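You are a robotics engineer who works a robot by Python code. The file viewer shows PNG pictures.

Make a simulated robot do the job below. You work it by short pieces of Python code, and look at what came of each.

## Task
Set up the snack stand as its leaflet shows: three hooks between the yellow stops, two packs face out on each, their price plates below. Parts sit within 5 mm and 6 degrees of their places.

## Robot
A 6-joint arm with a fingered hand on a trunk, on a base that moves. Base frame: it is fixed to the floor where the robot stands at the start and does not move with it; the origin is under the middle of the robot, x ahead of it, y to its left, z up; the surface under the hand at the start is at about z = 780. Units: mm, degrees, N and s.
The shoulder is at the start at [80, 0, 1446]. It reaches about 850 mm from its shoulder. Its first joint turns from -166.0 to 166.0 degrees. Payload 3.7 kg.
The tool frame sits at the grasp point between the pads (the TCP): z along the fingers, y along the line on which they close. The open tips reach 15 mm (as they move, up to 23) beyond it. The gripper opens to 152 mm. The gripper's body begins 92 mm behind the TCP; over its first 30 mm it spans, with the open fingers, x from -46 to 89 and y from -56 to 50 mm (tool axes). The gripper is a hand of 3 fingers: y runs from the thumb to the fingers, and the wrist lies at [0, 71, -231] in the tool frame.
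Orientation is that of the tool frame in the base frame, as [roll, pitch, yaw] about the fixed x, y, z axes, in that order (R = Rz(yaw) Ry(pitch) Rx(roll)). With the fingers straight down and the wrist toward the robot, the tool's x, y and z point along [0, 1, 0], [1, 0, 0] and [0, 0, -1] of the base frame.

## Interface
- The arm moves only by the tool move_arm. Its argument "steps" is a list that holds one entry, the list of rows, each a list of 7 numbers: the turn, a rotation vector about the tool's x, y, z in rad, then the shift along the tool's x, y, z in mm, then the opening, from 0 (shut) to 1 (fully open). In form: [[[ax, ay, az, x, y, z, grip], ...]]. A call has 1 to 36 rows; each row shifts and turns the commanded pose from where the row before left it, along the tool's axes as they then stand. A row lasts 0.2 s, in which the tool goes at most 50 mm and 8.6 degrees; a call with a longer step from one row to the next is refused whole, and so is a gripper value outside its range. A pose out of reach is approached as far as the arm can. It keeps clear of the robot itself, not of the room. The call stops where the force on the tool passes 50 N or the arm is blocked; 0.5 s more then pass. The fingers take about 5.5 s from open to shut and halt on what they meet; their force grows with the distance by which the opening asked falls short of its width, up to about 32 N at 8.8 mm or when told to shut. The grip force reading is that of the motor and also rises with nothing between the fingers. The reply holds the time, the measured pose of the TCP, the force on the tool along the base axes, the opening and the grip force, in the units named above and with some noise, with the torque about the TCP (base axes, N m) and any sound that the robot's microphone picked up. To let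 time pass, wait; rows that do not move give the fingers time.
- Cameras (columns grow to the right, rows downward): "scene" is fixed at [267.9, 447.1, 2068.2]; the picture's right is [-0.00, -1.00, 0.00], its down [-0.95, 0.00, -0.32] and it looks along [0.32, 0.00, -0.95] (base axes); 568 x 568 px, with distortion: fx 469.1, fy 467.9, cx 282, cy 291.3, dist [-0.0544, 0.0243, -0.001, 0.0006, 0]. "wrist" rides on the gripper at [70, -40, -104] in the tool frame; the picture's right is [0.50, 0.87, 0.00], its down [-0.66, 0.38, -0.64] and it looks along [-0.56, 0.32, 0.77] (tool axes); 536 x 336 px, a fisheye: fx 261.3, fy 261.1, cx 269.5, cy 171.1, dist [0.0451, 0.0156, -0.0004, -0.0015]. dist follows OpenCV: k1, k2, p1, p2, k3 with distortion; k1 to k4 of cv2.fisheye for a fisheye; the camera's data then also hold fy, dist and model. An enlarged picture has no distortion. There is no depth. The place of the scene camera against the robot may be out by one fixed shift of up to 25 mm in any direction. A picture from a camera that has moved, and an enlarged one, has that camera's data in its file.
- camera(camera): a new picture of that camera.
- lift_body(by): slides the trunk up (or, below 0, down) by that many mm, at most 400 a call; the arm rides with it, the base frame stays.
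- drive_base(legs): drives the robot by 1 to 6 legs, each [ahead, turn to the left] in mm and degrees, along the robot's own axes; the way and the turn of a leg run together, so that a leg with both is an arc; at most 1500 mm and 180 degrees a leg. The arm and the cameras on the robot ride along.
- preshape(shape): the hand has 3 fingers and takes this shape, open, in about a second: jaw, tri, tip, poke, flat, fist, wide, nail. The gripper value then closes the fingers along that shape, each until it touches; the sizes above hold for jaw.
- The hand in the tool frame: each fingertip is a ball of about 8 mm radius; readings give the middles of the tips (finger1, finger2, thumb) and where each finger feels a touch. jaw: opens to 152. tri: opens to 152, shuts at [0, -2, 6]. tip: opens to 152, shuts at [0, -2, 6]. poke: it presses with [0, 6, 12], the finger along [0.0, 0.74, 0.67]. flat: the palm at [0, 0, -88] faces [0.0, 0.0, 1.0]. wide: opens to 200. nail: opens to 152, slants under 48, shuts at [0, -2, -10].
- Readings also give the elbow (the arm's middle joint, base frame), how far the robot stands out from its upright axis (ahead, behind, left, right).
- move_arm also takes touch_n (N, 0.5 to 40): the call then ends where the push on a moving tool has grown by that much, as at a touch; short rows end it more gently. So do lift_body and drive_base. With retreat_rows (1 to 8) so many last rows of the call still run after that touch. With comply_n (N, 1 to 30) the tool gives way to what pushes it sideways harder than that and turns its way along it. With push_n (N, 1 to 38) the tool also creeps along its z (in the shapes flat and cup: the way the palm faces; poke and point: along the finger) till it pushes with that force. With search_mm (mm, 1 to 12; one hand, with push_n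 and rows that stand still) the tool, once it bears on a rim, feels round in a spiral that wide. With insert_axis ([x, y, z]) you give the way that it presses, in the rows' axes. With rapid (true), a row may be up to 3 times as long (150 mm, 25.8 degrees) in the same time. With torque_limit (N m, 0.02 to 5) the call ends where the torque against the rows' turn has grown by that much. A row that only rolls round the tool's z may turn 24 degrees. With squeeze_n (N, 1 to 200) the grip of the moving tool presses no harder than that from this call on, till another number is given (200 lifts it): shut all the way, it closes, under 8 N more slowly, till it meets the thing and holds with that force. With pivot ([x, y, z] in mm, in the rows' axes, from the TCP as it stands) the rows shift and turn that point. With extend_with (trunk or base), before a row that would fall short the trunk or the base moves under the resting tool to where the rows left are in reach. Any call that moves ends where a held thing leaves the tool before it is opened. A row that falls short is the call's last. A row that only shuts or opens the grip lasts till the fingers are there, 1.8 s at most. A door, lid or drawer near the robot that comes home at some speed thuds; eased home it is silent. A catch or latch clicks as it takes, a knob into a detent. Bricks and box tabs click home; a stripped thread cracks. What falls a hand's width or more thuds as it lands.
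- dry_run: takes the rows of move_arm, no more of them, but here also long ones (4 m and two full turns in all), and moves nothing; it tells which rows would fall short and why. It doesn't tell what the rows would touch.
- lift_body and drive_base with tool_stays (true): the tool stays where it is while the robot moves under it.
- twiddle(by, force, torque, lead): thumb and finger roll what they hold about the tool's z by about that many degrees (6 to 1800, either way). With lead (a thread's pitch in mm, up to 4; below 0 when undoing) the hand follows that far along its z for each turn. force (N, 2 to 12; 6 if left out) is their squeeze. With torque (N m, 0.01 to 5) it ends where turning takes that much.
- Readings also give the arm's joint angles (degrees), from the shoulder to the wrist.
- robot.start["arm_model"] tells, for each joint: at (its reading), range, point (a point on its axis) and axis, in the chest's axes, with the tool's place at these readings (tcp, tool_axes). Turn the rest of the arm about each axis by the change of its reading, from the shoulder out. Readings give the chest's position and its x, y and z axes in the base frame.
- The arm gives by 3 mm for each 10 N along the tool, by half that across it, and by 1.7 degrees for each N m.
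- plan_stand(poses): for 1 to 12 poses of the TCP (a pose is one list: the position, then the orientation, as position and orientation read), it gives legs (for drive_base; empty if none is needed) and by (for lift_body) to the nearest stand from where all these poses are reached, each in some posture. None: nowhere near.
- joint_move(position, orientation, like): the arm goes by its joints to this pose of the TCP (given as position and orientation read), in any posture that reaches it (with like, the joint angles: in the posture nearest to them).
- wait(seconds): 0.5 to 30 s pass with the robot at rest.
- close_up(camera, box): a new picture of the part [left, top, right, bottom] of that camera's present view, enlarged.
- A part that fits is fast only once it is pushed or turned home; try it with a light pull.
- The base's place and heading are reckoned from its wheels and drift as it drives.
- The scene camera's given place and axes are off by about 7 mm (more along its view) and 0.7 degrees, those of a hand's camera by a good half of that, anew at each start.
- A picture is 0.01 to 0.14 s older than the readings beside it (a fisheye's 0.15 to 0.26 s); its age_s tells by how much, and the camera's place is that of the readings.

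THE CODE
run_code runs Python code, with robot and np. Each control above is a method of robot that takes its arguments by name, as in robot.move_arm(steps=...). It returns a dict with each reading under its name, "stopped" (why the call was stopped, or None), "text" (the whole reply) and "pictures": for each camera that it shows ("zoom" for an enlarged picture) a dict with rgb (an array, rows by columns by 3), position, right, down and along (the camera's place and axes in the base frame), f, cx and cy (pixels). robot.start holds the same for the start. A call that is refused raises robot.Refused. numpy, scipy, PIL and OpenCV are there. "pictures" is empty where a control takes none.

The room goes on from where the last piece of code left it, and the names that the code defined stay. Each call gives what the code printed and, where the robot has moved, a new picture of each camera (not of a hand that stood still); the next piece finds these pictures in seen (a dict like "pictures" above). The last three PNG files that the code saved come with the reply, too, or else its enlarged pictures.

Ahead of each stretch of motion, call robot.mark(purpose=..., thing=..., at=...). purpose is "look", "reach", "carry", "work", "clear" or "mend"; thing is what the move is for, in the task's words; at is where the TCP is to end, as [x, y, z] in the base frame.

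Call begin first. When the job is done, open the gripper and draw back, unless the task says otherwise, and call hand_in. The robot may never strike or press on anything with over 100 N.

Request:
begin()

```text
The code runs in /workdir/runs/start0.
time_s: 0.0
position: [539.5, 5.8, 924.2]
orientation: [-180.0, 0.1, 90.1]
force: [1.0, 0.1, -0.1]
wrist_torque: [0.01, -0.01, 0.03]
grip_width: 152.2
grasp_force: 0.1
shape: jaw
fingertips: [[73.2, 41.6, 6.4], [-72.5, 42.2, 6.2], [0.1, -84.5, 6.6]]
joint angles: [-0.5, 50.3, 0.0, 24.9, 0.4, -115.2, 0.6]
elbow: [363.1, 5.2, 1255.6]
trunk travel left (down, up): [-806.0, 34.0]
robot x, y, heading: [-0.7, 1.1, 0.1]
stands out: [660.0, 268.0, 304.0, 304.0]
chest position: [-0.1, -0.2, 1446.1]
chest axes: [[1.0, 0.0, 0.0], [0.0, 1.0, 0.0], [0.0, 0.0, 1.0]]
at 0 s; pictures: scene, wrist
```

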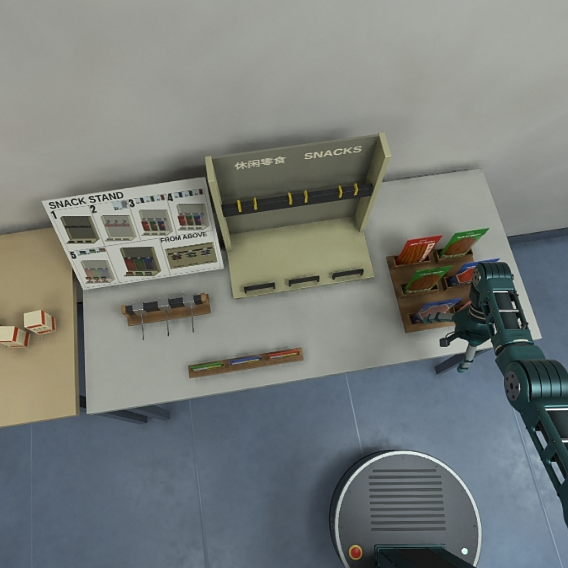

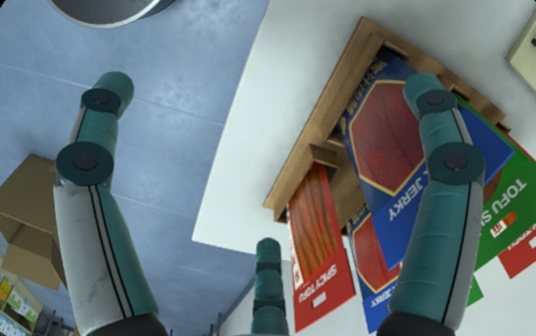

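```python
from PIL import Image
import cv2, json
print({k:(v if k not in('pictures','text') else None) for k,v in robot.start.items()})
def zoom(cam,box,name=None):
    r=robot.close_up(camera=cam,box=box)
    p=r['pictures']['zoom']
    if name: Image.fromarray(p['rgb']).save(name)
    return p
p=zoom('scene',[35,165,235,300],'leaf.png')
print({k:v for k,v in p.items() if k!='rgb'},p['rgb'].shape)
print({k:v for k,v in robot.start['pictures']['scene'].items() if k!='rgb'})
print({k:v for k,v in robot.start['pictures']['wrist'].items() if k!='rgb'})
```

```text
{'stopped': None, 'text': None, 'time_s': 0.0, 'position': [539.5, 5.8, 924.2], 'orientation': [-180.0, 0.1, 90.1], 'force': [1.0, 0.1, -0.1], 'wrist_torque': [0.01, -0.01, 0.03], 'grip_width': 152.2, 'grasp_force': 0.1, 'shape': 'jaw', 'fingertips': [[73.2, 41.6, 6.4], [-72.5, 42.2, 6.2], [0.1, -84.5, 6.6]], 'joint angles': [-0.5, 50.3, 0.0, 24.9, 0.4, -115.2, 0.6], 'elbow': [363.1, 5.2, 1255.6], 'trunk travel left (down, up)': [-806.0, 34.0], 'robot x, y, heading': [-0.7, 1.1, 0.1], 'stands out': [660.0, 268.0, 304.0, 304.0], 'chest position': [-0.1, -0.2, 1446.1], 'chest axes': [[1.0, 0.0, 0.0], [0.0, 1.0, 0.0], [0.0, 0.0, 1.0]], 'pictures': None, 'arm_model': {'at': [-0.54, 50.25, 0.0, 24.92, 0.38, -115.17, 0.58], 'range': [[-164.0, 164.0], [-66.0, 124.0], [0.0, 0.0], [2.0, 147.0], [-164.0, 164.0], [-115.0, 55.0], [-172.0, 172.0]], 'point': [[79.9, 0.0, 98.3], [79.9, 0.0, 0.1], [158.7, 0.7, -65.4], [364.8, 2.7, -191.2], [436.7, 3.4, -246.5], [608.8, 5.0, -292.1], [563.8, 5.0, -345.7]], 'axis': [[0.0, 0.0, -1.0], [0.0094, -1.0, 0.0], [0.0, 0.0, 0.0], [0.0094, -1.0, 0.0], [0.9667, 0.0091, -0.2559], [0.0077, -0.9999, -0.0065], [-0.6427, 0.0, -0.7661]], 'slides': [False, False, False, False, False, False, False],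 'tcp': [538.1, 5.0, -522.6], 'tool_axes': [[0.0, 1.0, 0.0], [1.0, 0.0, 0.0001], [0.0001, 0.0, -1.0]]}}
{'position': array([ 267.9,  447.1, 2068.2]), 'right': array([-1.e-04, -1.e+00,  0.e+00]), 'down': array([-9.475e-01,  1.000e-04, -3.198e-01]), 'along': array([ 0.3198,  0.    , -0.9475]), 'f': 1304.7, 'cx': 698.8, 'cy': 450.2, 'age_s': 0.044} (568, 568, 3)
{'position': array([ 267.9,  447.1, 2068.2]), 'right': array([-1.e-04, -1.e+00,  0.e+00]), 'down': array([-9.475e-01,  1.000e-04, -3.198e-01]), 'along': array([ 0.3198,  0.    , -0.9475]), 'f': 469.1, 'cx': 282.0, 'cy': 291.3, 'fy': 467.9, 'dist': array([-0.0544,  0.0243, -0.001 ,  0.0006,  0.    ]), 'model': 'radial', 'age_s': 0.044}
{'position': array([ 497.1,   73.7, 1028.1]), 'right': array([ 8.656e-01,  5.007e-01, -5.000e-04]), 'down': array([ 0.3835, -0.6624,  0.6436]), 'along': array([ 0.3219, -0.5574, -0.7654]), 'f': 261.3, 'cx': 269.5, 'cy': 171.1, 'fy': 261.1, 'dist': array([ 0.0451,  0.0156, -0.0004, -0.0015]), 'model': 'fisheye', 'age_s': 0.249}
at 0 s; pictures: leaf.png
```

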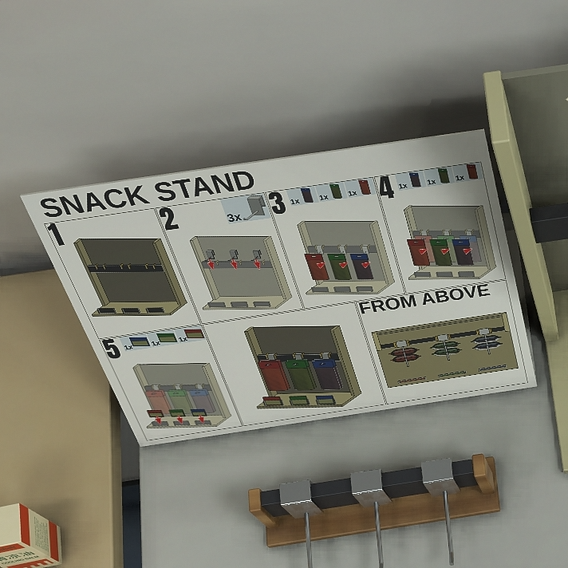

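```python
def zz(cam,box,name,scale=2):
    p=zoom(cam,box)
    im=Image.fromarray(p['rgb']); 
    if scale!=1: im=im.resize((int(im.width*scale),int(im.height*scale)),Image.LANCZOS)
    im.save(name); return p
zz('scene',[85,185,150,250],'a.png',1.7)
zz('scene',[130,175,210,255],'b.png',1.7)
zz('scene',[65,235,130,300],'c.png',1.7)
```

```text
at 0 s; pictures: a.png, b.png, c.png
```

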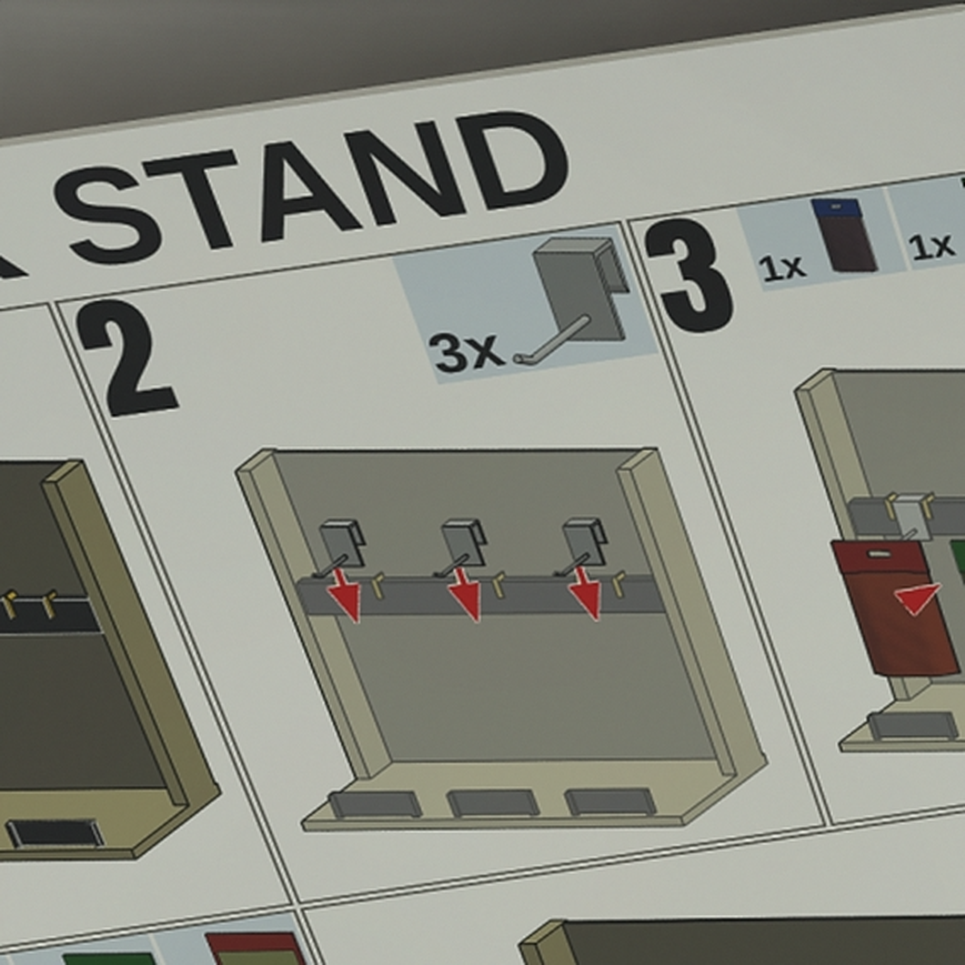

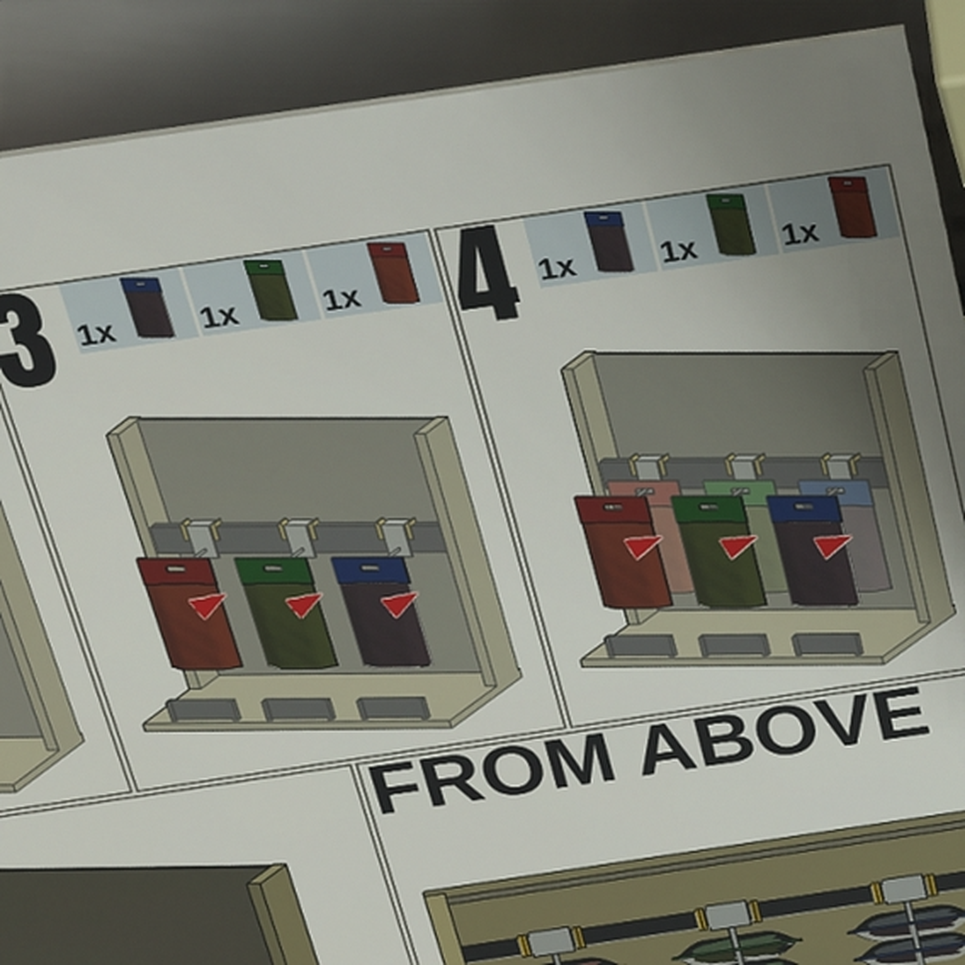

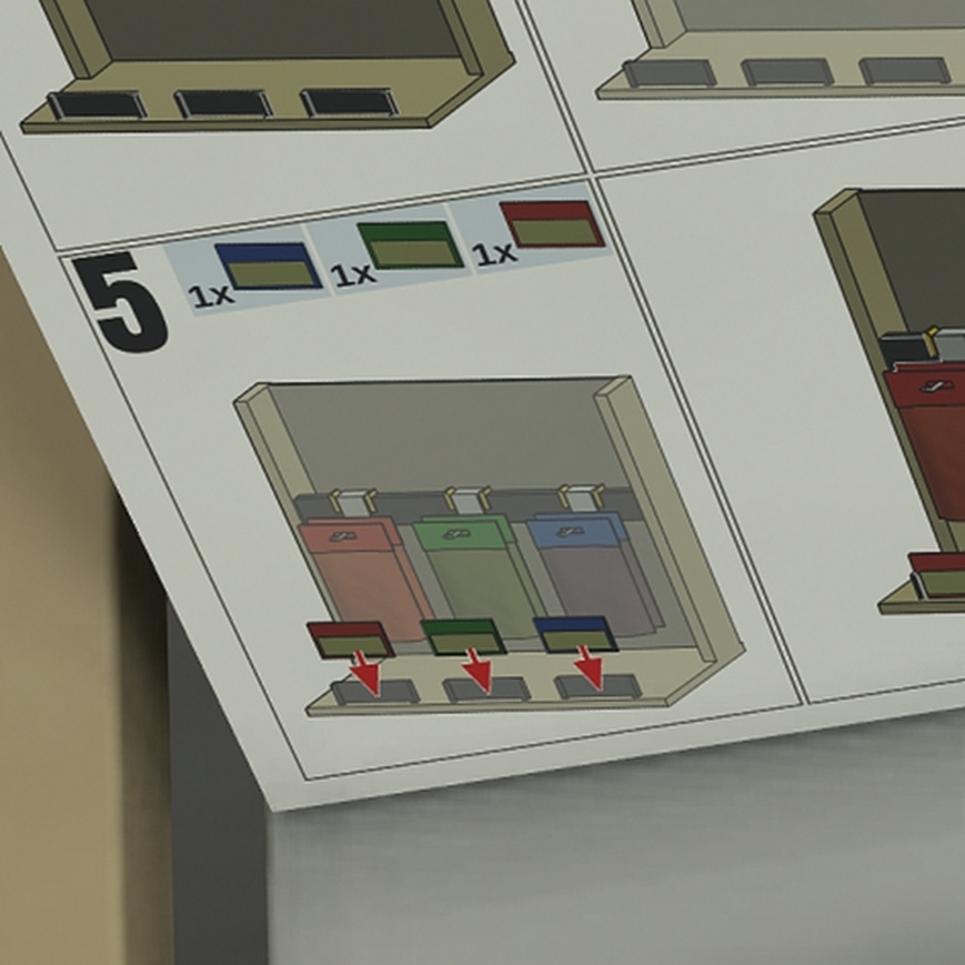

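```python
zz('scene',[110,230,170,290],'a.png',1.7)
zz('scene',[160,222,220,282],'b.png',1.7)
zz('scene',[195,120,400,325],'c.png',1.7)
```

```text
at 0 s; pictures: a.png, b.png, c.png
```

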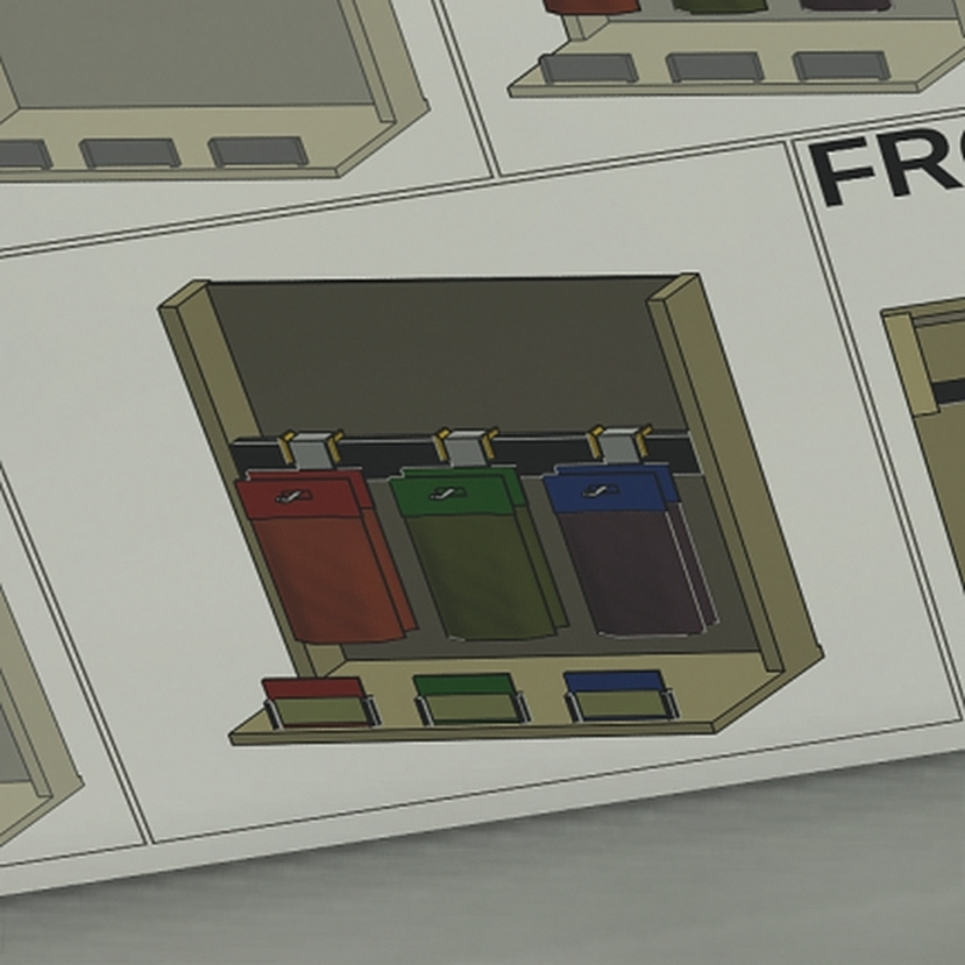

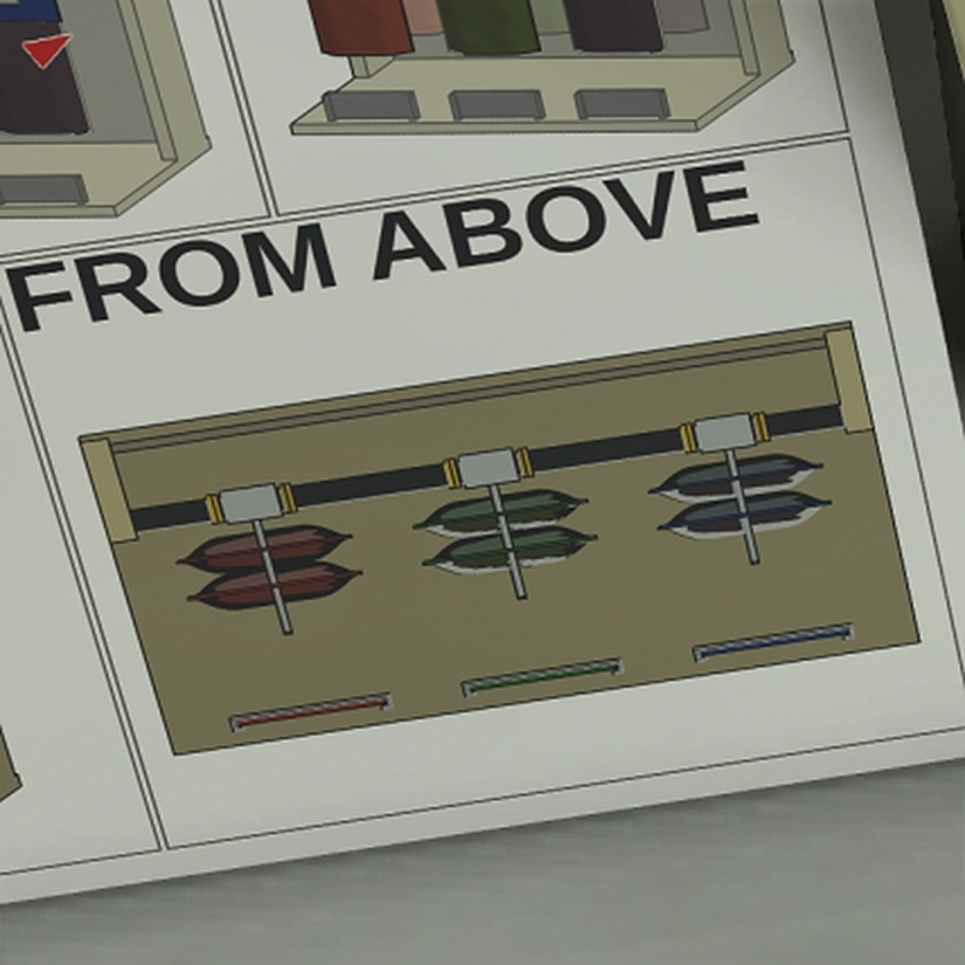

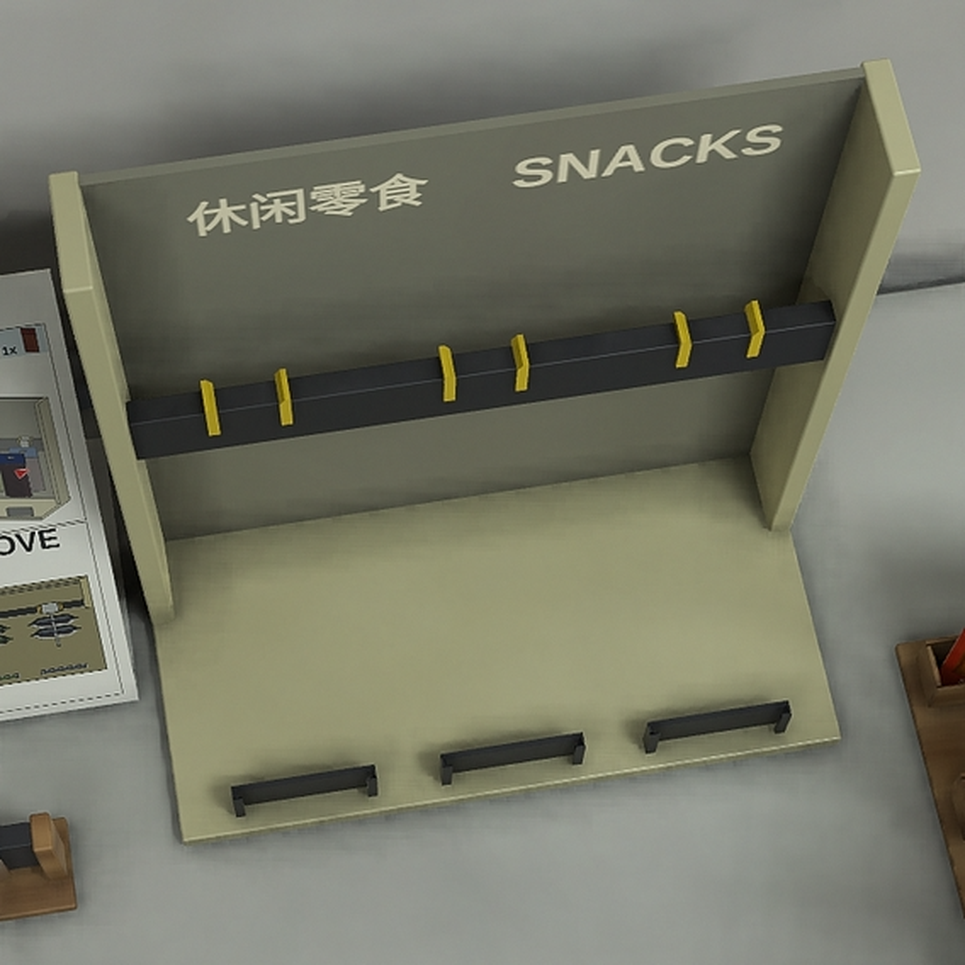

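```python
zz('scene',[115,265,220,370],'a.png',1.7)
zz('scene',[182,300,310,428],'b.png',1.7)
zz('scene',[378,210,518,350],'c.png',1.7)
```

```text
at 0 s; pictures: a.png, b.png, c.png
```

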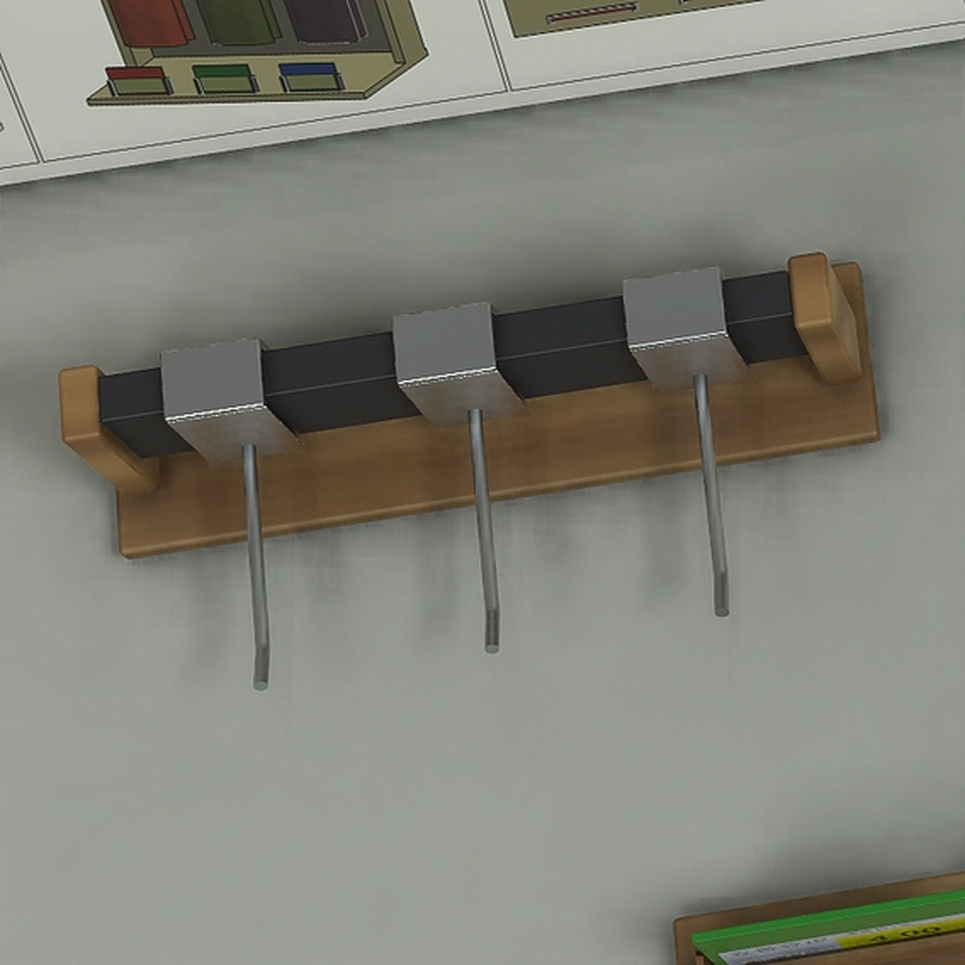

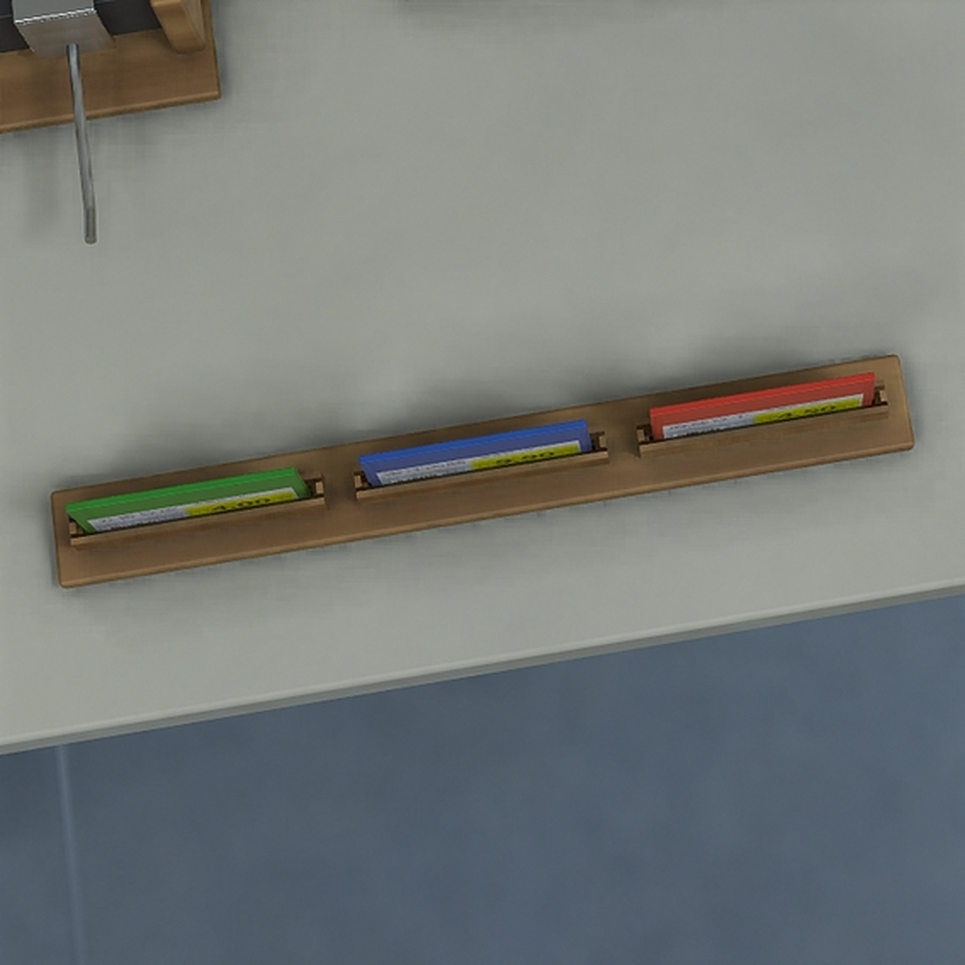

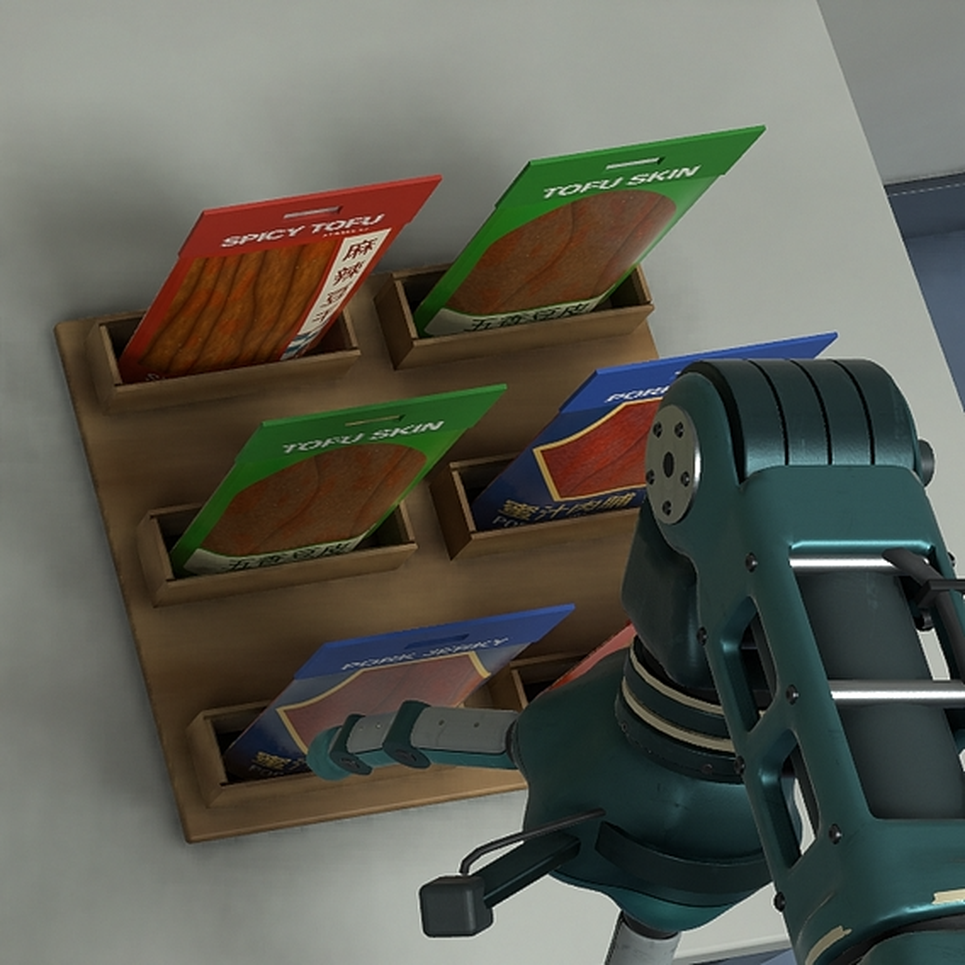

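```python
from scipy.spatial.transform import Rotation as Rot
from scipy.optimize import least_squares
from PIL import ImageDraw
np.set_printoptions(precision=1,suppress=True,linewidth=150)
def ray(p,u,v):
    fx=p['f']; fy=p.get('fy',fx)
    if 'dist' in p and p.get('model')=='fisheye':
        K=np.array([[fx,0,p['cx']],[0,fy,p['cy']],[0,0,1.]])
        xd=(u-p['cx'])/fx; yd=(v-p['cy'])/fy; td=np.hypot(xd,yd); k=p['dist']; t=td
        for i in range(30): t=td/(1+k[0]*t**2+k[1]*t**4+k[2]*t**6+k[3]*t**8)
        s=np.sin(t)/max(td,1e-9); c=np.array([xd*s,yd*s,np.cos(t)])
    elif 'dist' in p:
        K=np.array([[fx,0,p['cx']],[0,fy,p['cy']],[0,0,1.]])
        x,y=cv2.undistortPoints(np.array([[[u,v]]],float),K,np.array(p['dist']))[0,0]; c=np.array([x,y,1])
    else: c=np.array([(u-p['cx'])/fx,(v-p['cy'])/fy,1])
    d=c[0]*np.array(p['right'])+c[1]*np.array(p['down'])+c[2]*np.array(p['along'])
    return np.array(p['position'],float),d/np.linalg.norm(d)
def proj(p,X):
    X=np.atleast_2d(X)-p['position']; c=np.c_[X@p['right'],X@p['down'],X@p['along']]
    fx=p['f']; fy=p.get('fy',fx)
    if p.get('model')=='fisheye':
        r=np.hypot(c[:,0],c[:,1]); t=np.arctan2(r,c[:,2]); k=p['dist']; td=t*(1+k[0]*t**2+k[1]*t**4+k[2]*t**6+k[3]*t**8)
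        x=c[:,0]/np.maximum(r,1e-9)*td; y=c[:,1]/np.maximum(r,1e-9)*td
    else:
        x=c[:,0]/c[:,2]; y=c[:,1]/c[:,2]
        if 'dist' in p:
            k1,k2,p1,p2,k3=p['dist']; r2=x*x+y*y; q=1+k1*r2+k2*r2**2+k3*r2**3
            x,y=x*q+2*p1*x*y+p2*(r2+2*x*x), y*q+p1*(r2+2*y*y)+2*p2*x*y
    return np.c_[x*fx+p['cx'],y*fy+p['cy']]
def onz(p,u,v,z):
    o,d=ray(p,u,v); return o+d*(z-o[2])/d[2]
def scaled(p,s):
    q=dict(p); im=Image.fromarray(p['rgb']); W,H=int(round(im.width*s)),int(round(im.height*s)); s=W/im.width
    q['rgb']=np.array(im.resize((W,H),Image.LANCZOS)); q['f']=p['f']*s
    if 'fy' in p: q['fy']=p['fy']*s
    q['cx']=(p['cx']+.5)*s-.5; q['cy']=(p['cy']+.5)*s-.5
    return q
PICS={}
def Z(cam,box,name,s=1.75):
    q=scaled(zoom(cam,box),s); PICS[name]=q; Image.fromarray(q['rgb']).save(name+'.png'); return q
S0=robot.start['pictures']['scene']; W0=robot.start['pictures']['wrist']
for n,(u,v) in dict(tFL=(87,413),tFR=(541,338),tBR=(482,169),sFL=(234,298),sFR=(374,277),sBL=(230,235),sBR=(354,217),hFL=(128,326),hFR=(210,313),pFL=(190,378),pFR=(303,360),trFL=(405,332),trBL=(386,257)).items():
    print(n,onz(S0,u,v,780 if n[0]=='t' and n[1]!='r' else 788))
print(onz(W0,192,240,780), onz(W0,363,17,788))
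Z('scene',[198,145,293,240],'sA'); Z('scene',[300,128,400,238],'sB'); Z('wrist',[150,0,486,336],'w0')
```

```text
tFL [355.2 973.1 780. ]
tFR [ 561.6 -289.1  780. ]
tBR [1118.7 -196.3  780. ]
sFL [679.7 584.8 788. ]
sFR [744.  178.9 788. ]
sBL [879.1 603.4 788. ]
sBR [939.7 227.5 788. ]
hFL [596.  882.7 788. ]
hFR [634.8 651.6 788. ]
pFL [450.2 697.6 788. ]
pFR [500.2 389.4 788. ]
trFL [578.9 101.7 788. ]
trBL [807.3 139.2 788. ]
[ 564.3 -304.8  780. ] [580.4  94.2 788. ]
at 0 s; pictures: sA.png, sB.png, w0.png
```

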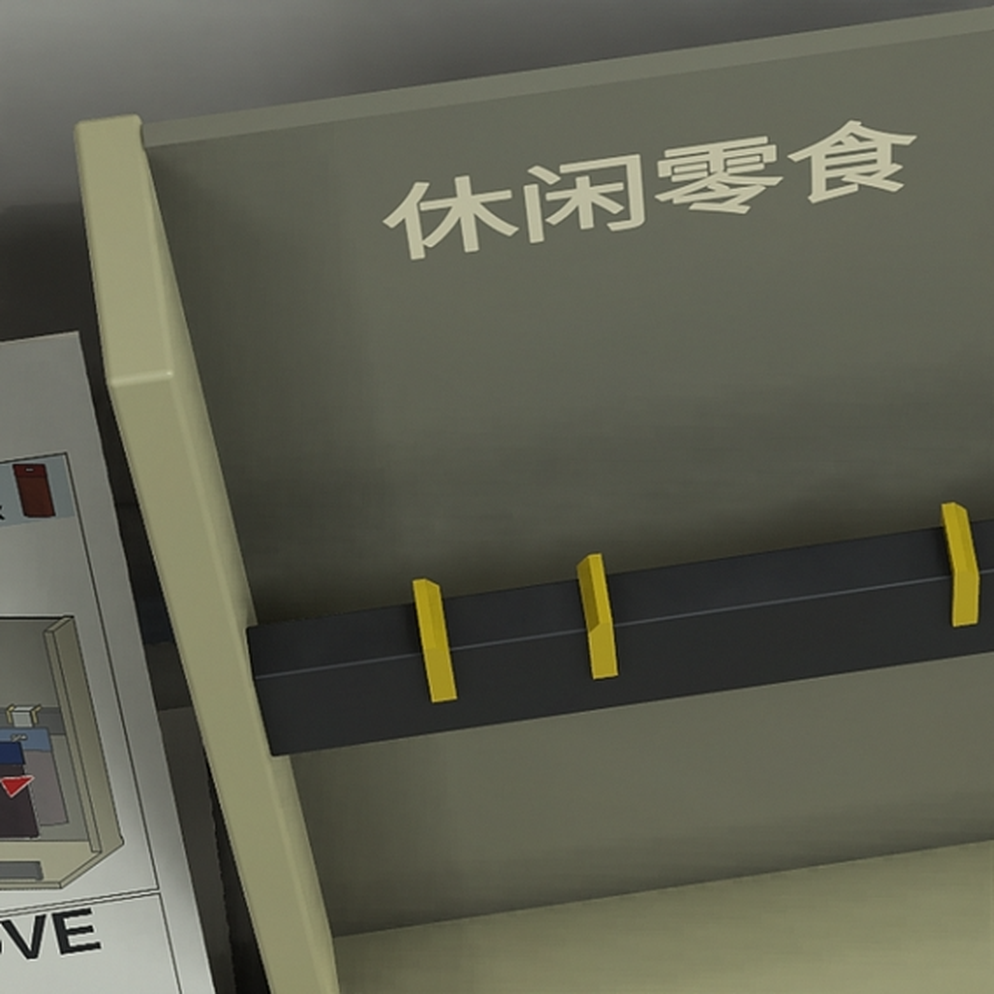

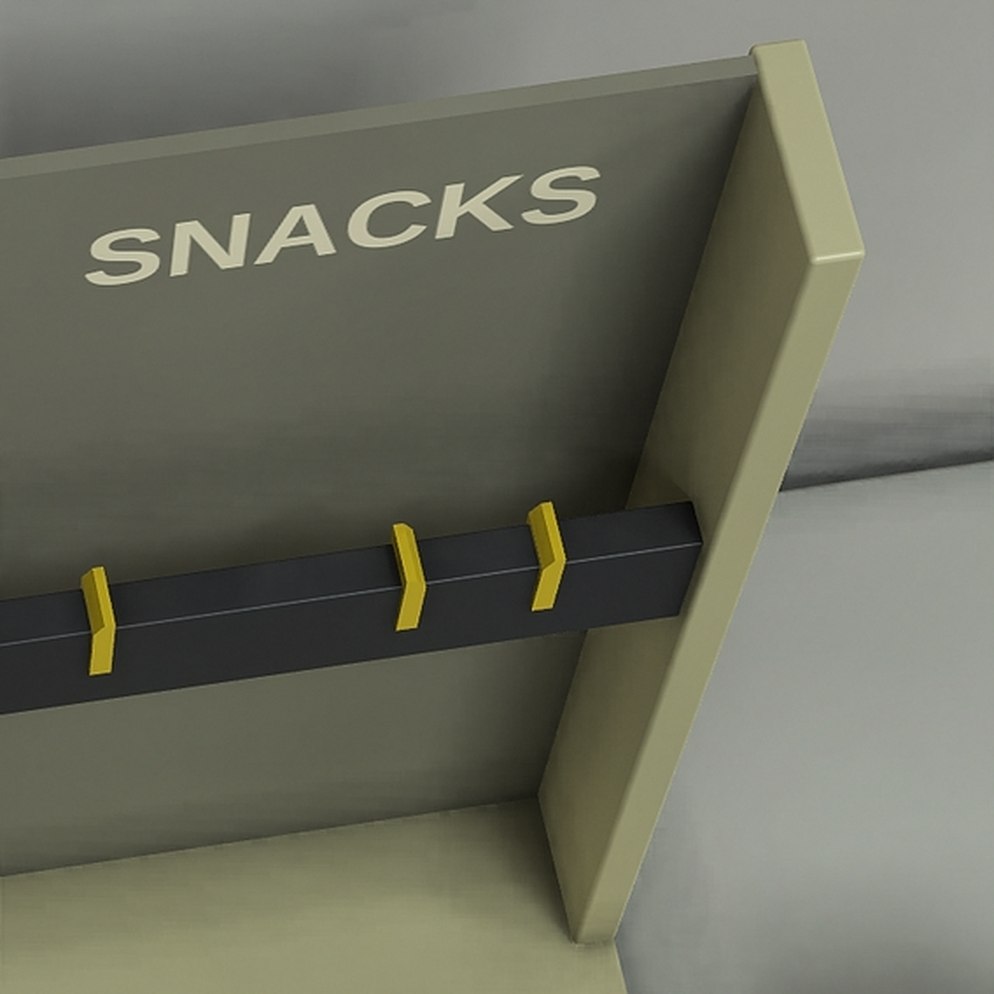

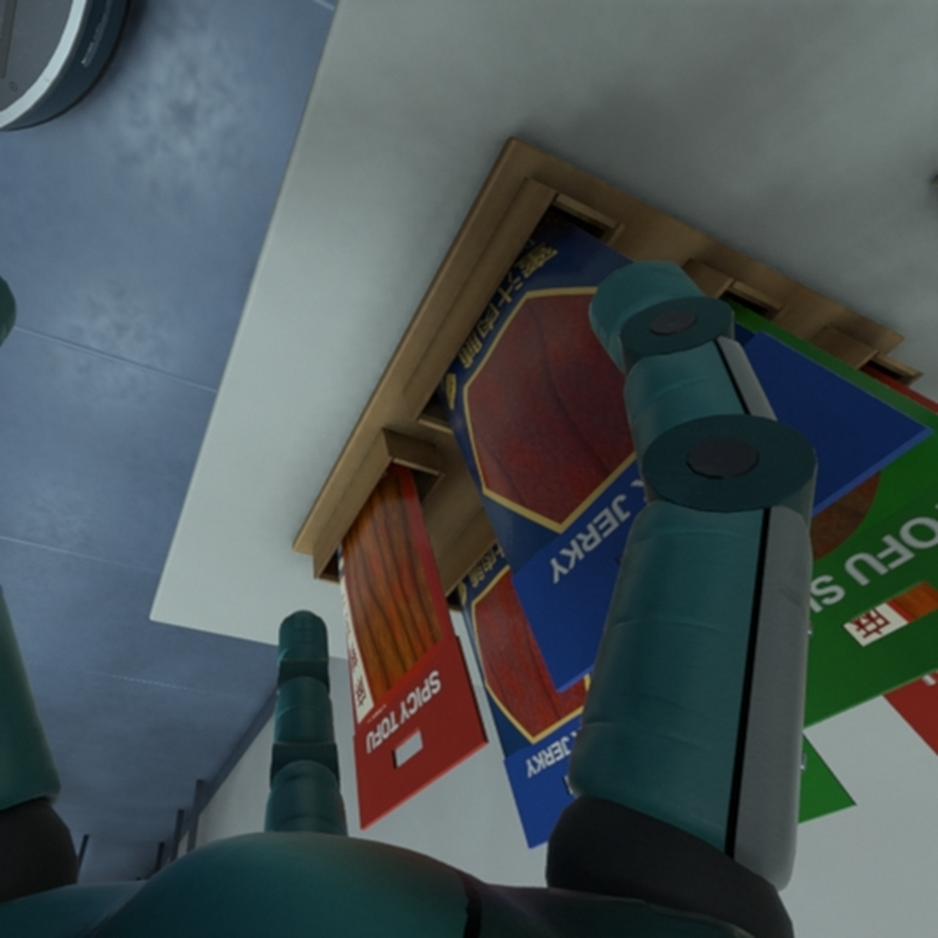

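```python
TH=np.radians(9.2)
def RT(th=None):
    th=TH if th is None else th
    return np.array([[np.cos(th),-np.sin(th),0],[np.sin(th),np.cos(th),0],[0,0,1]])
def toT(X): return np.asarray(X)@RT()
def frT(X): return np.asarray(X)@RT().T
def onT(p,u,v,ax,val):
    o,d=ray(p,u,v); o=toT(o); d=toT(d); return o+d*(val-o[ax])/d[ax]
sA,sB=PICS['sA'],PICS['sB']
b=onT(sB,614,941,2,790); print('post front outer bottom',b)
print('post front inner bottom',onT(sB,574,942,2,790)); print('post back inner bottom',onT(sB,538,795,2,790))
t=onT(sB,864,253,0,b[0]); print('top',t, onT(sB,808,260,2,t[2]),onT(sB,803,39,2,t[2]),onT(sB,757,75,2,t[2]))
print('left top',onT(sA,109,382,2,t[2]),onT(sA,173,375,2,t[2]),onT(sA,75,123,2,t[2]),onT(sA,145,148,2,t[2]))
bi=onT(sB,574,942,2,790)[1]
for uv in [(692,501),(702,543),(679,614)]: print('rail',onT(sB,*uv,1,bi))
Z('scene',[120,285,180,345],'hA'); Z('scene',[160,280,220,340],'hB'); Z('scene',[232,240,322,330],'hold1')
```

```text
post front outer bottom [908.6  57.6 790. ]
post front inner bottom [910.4  71.  790. ]
post back inner bottom [966.5  71.4 790. ]
top [ 908.6   59.6 1180. ] [ 908.8   73.8 1180. ] [ 973.   60. 1180.] [ 964.3   74.  1180. ]
left top [ 908.   469.2 1180. ] [ 907.5  455.8 1180. ] [ 972.5  469.4 1180. ] [ 963.8  455.3 1180. ]
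rail [ 930.8   71.  1033. ]
rail [ 917.5   71.  1032.3]
rail [916.5  71.  994.9]
at 0 s; pictures: hA.png, hB.png, hold1.png
```

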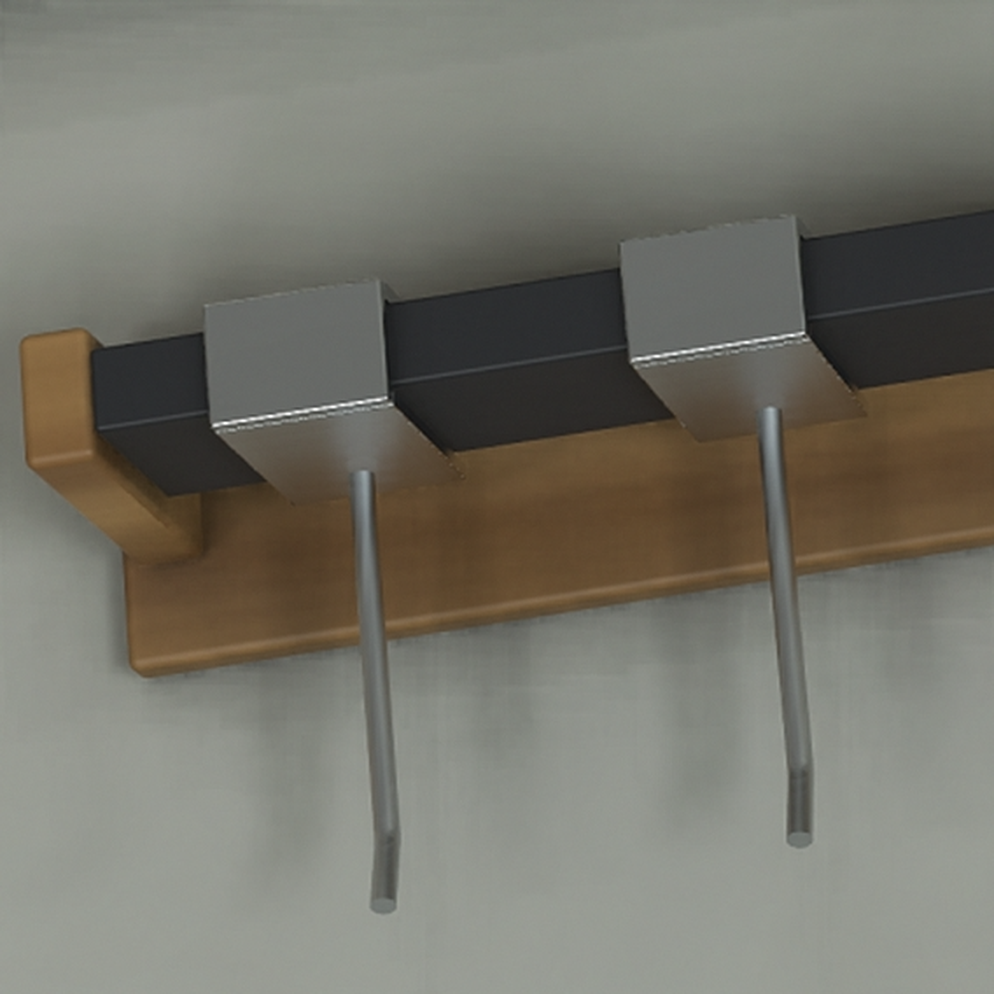

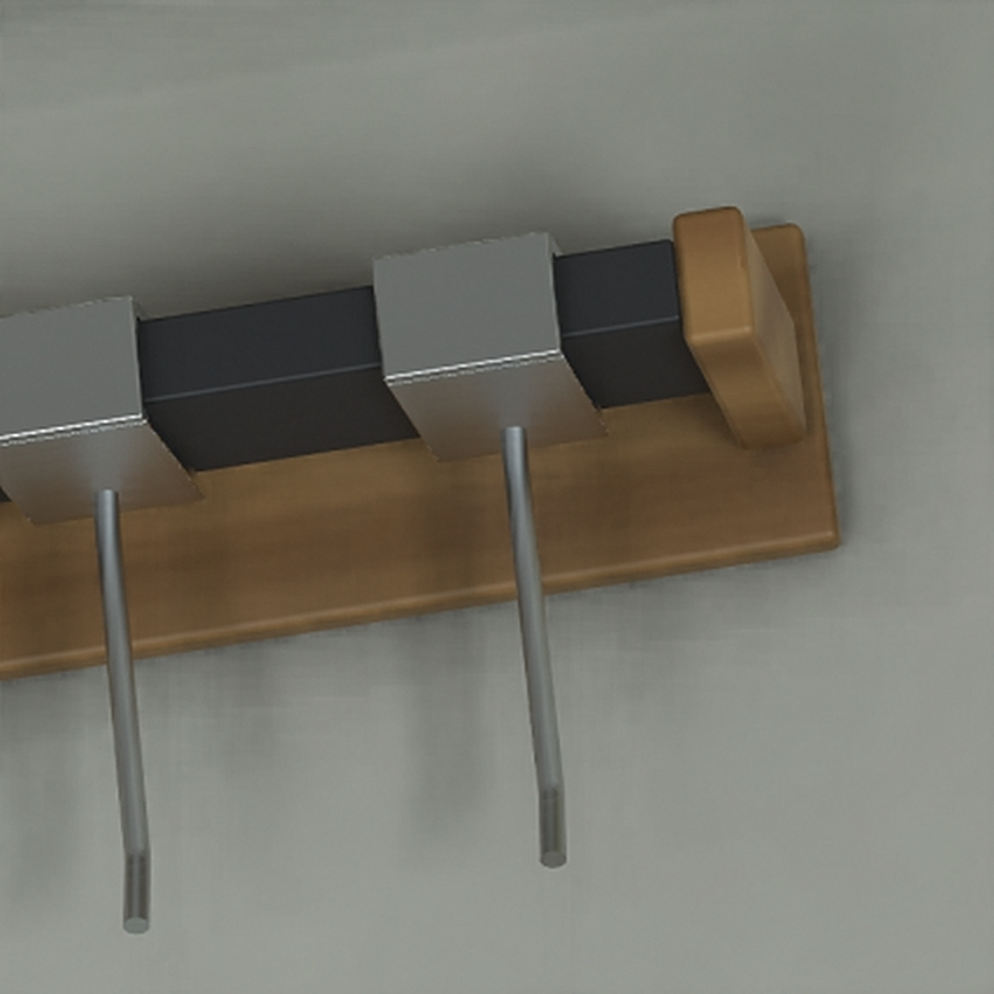

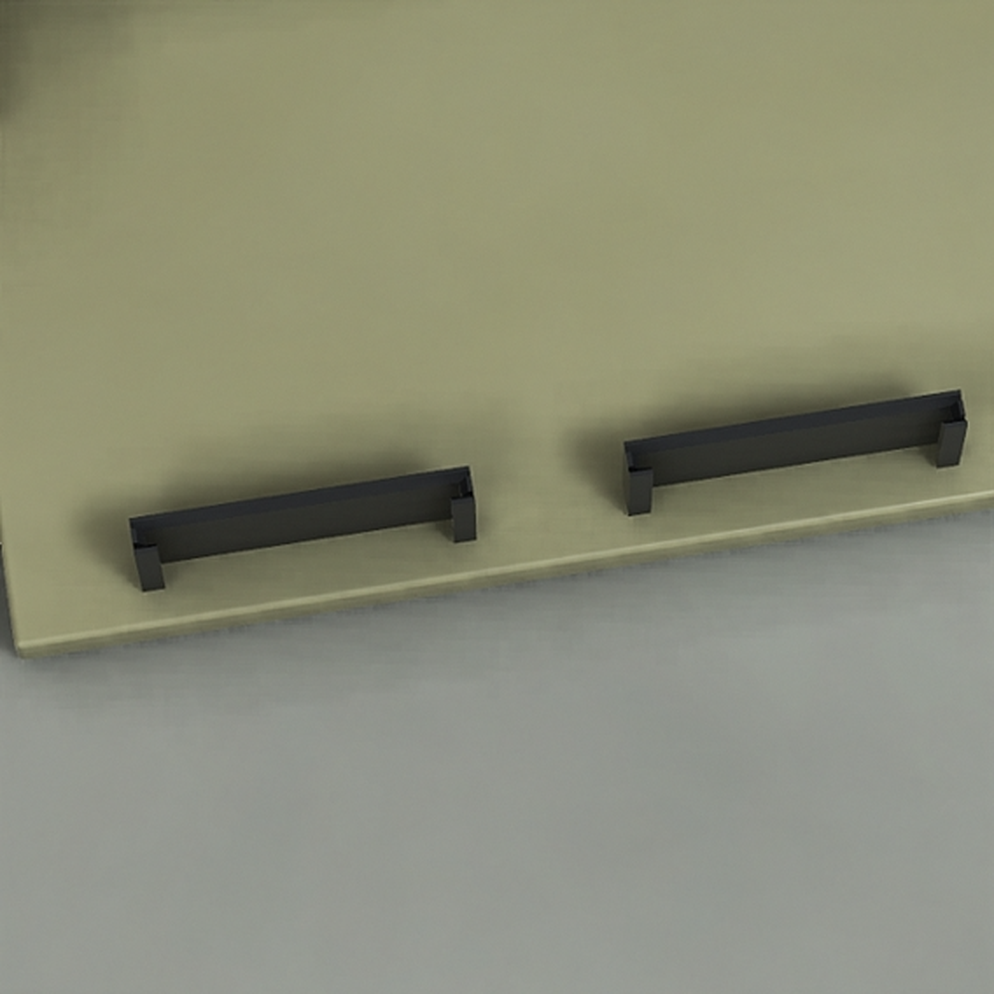

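```python
hA,hB,h1=PICS['hA'],PICS['hB'],PICS['hold1']
b=onT(hB,804,440,2,786); print('rack post bottom',b, onT(hB,744,448,2,786))
print('top',onT(hB,752,332,0,b[0]),onT(hB,752,332,1,b[1]))
b2=onT(hA,201,554,2,786); print('L post bottom',b2,'top',onT(hA,97,457,0,b2[0]),onT(hA,97,457,1,b2[1]))
for zt in [845]:
    print('bar top',onT(hB,679,317,2,zt),onT(hB,672,240,2,zt),onT(hA,100,430,2,zt),onT(hA,94,349,2,zt))
    f=onT(hA,100,430,2,zt); print('bar bottom',onT(hA,169,496,0,f[0]),onT(hA,169,496,1,f[1]))
    for P,pts in [(hA,[(205,305),(381,280),(390,402),(215,428)]),(hA,[(619,240),(794,215),(807,335),(632,362)]),(hB,[(373,258),(548,232),(561,353),(387,380)])]:
        print([onT(P,*q,2,zt+2.5) for q in pts])
    f=onT(hB,561,353,2,zt+2.5); print('hook bottom',onT(hB,608,435,0,f[0]),onT(hB,608,435,1,f[1]))
    r=onT(hB,513,430,0,f[0]); print('rod root',r,'bend',onT(hB,551,788,1,r[1]),'tip',onT(hB,553,859,1,r[1]))
    f=onT(hA,390,402,2,zt+2.5); r=onT(hA,362,475,0,f[0]); print('rod root',r,'bend',onT(hA,388,834,1,r[1]),'tip',onT(hA,383,906,1,r[1]))
print('holder',onT(h1,142,591,2,790),onT(h1,165,588,2,790),onT(h1,477,539,2,790),onT(h1,163,563,2,790),onT(h1,628,515,2,790),onT(h1,959,464,2,790))
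f=onT(h1,477,539,2,790); t=onT(h1,475,495,0,f[0]); print(t,onT(h1,470,466,2,t[2]),onT(h1,130,519,2,t[2]))
print('base',onT(h1,18,646,2,790), onT(h1,20,657,0,onT(h1,18,646,2,790)[0]))
print('stops',[onT(sA,*q,0,915) for q in [(433,701),(457,698),(594,678),(618,675),(954,626),(978,623)]],[onT(sB,*q,0,915) for q in [(90,674),(111,671),(396,630),(417,627),(532,610),(552,607)]])
Z('scene',[185,335,250,400],'pA'); Z('scene',[245,322,310,387],'pB'); Z('scene',[380,220,460,300],'kA')
```

```text
rack post bottom [751.  544.2 786. ] [751.2 554.6 786. ]
top [751.  543.6 847.8] [752.6 544.2 843. ]
L post bottom [750.5 764.  786. ] top [750.5 762.8 846.3] [751.7 764.  842.6]
bar top [756.5 555.7 845. ] [770.1 555.4 845. ] [755.5 762.5 845. ] [769.8 762.7 845. ]
bar bottom [755.5 763.3 805. ] [754.5 762.5 808. ]
[array([773.7, 743.3, 847.5]), array([773.4, 714. , 847.5]), array([751.8, 713.9, 847.5]), array([752. , 742.9, 847.5])]
[array([774. , 674.1, 847.5]), array([773.7, 644.8, 847.5]), array([752.4, 644.4, 847.5]), array([752.3, 673.6, 847.5])]
[array([774.1, 604.6, 847.5]), array([773.9, 575.3, 847.5]), array([752.5, 575.3, 847.5]), array([752.5, 604.3, 847.5])]
hook bottom [752.5 575.6 800.6] [751.8 575.3 802.8]
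rod root [752.5 590.  811.2] bend [689.2 590.  810.5] tip [675.4 590.  816.3]
rod root [751.8 728.7 811.6] bend [688.6 728.7 810.7] tip [674.6 728.7 816.9]
holder [772.3 436.2 790. ] [772.2 430.2 790. ] [772.5 347.7 790. ] [779.1 429.8 790. ] [772.7 307.6 790. ] [772.8 219.3 790. ]
[772.5 347.8 824.6] [780.5 347.8 824.6] [780.2 435.6 824.6]
base [762.5 470.1 790. ] [762.5 470.5 780.8]
stops [array([ 915. ,  414.5, 1011.7]), array([ 915. ,  408.6, 1011.5]), array([ 915. ,  374.8, 1011.6]), array([ 915. ,  368.9, 1011.4]), array([ 915. ,  285.7, 1011.7]), array([ 915. ,  279.7, 1011.4])] [array([ 915. ,  246.3, 1012.3]), array([ 915. ,  240.2, 1012.3]), array([ 915. ,  157.3, 1012.2]), array([ 915. ,  151.2, 1012.2]), array([ 915. ,  117.6, 1012.5]), array([ 915. ,  111.8, 1012.5])]
at 0 s; pictures: pA.png, pB.png, kA.png
```

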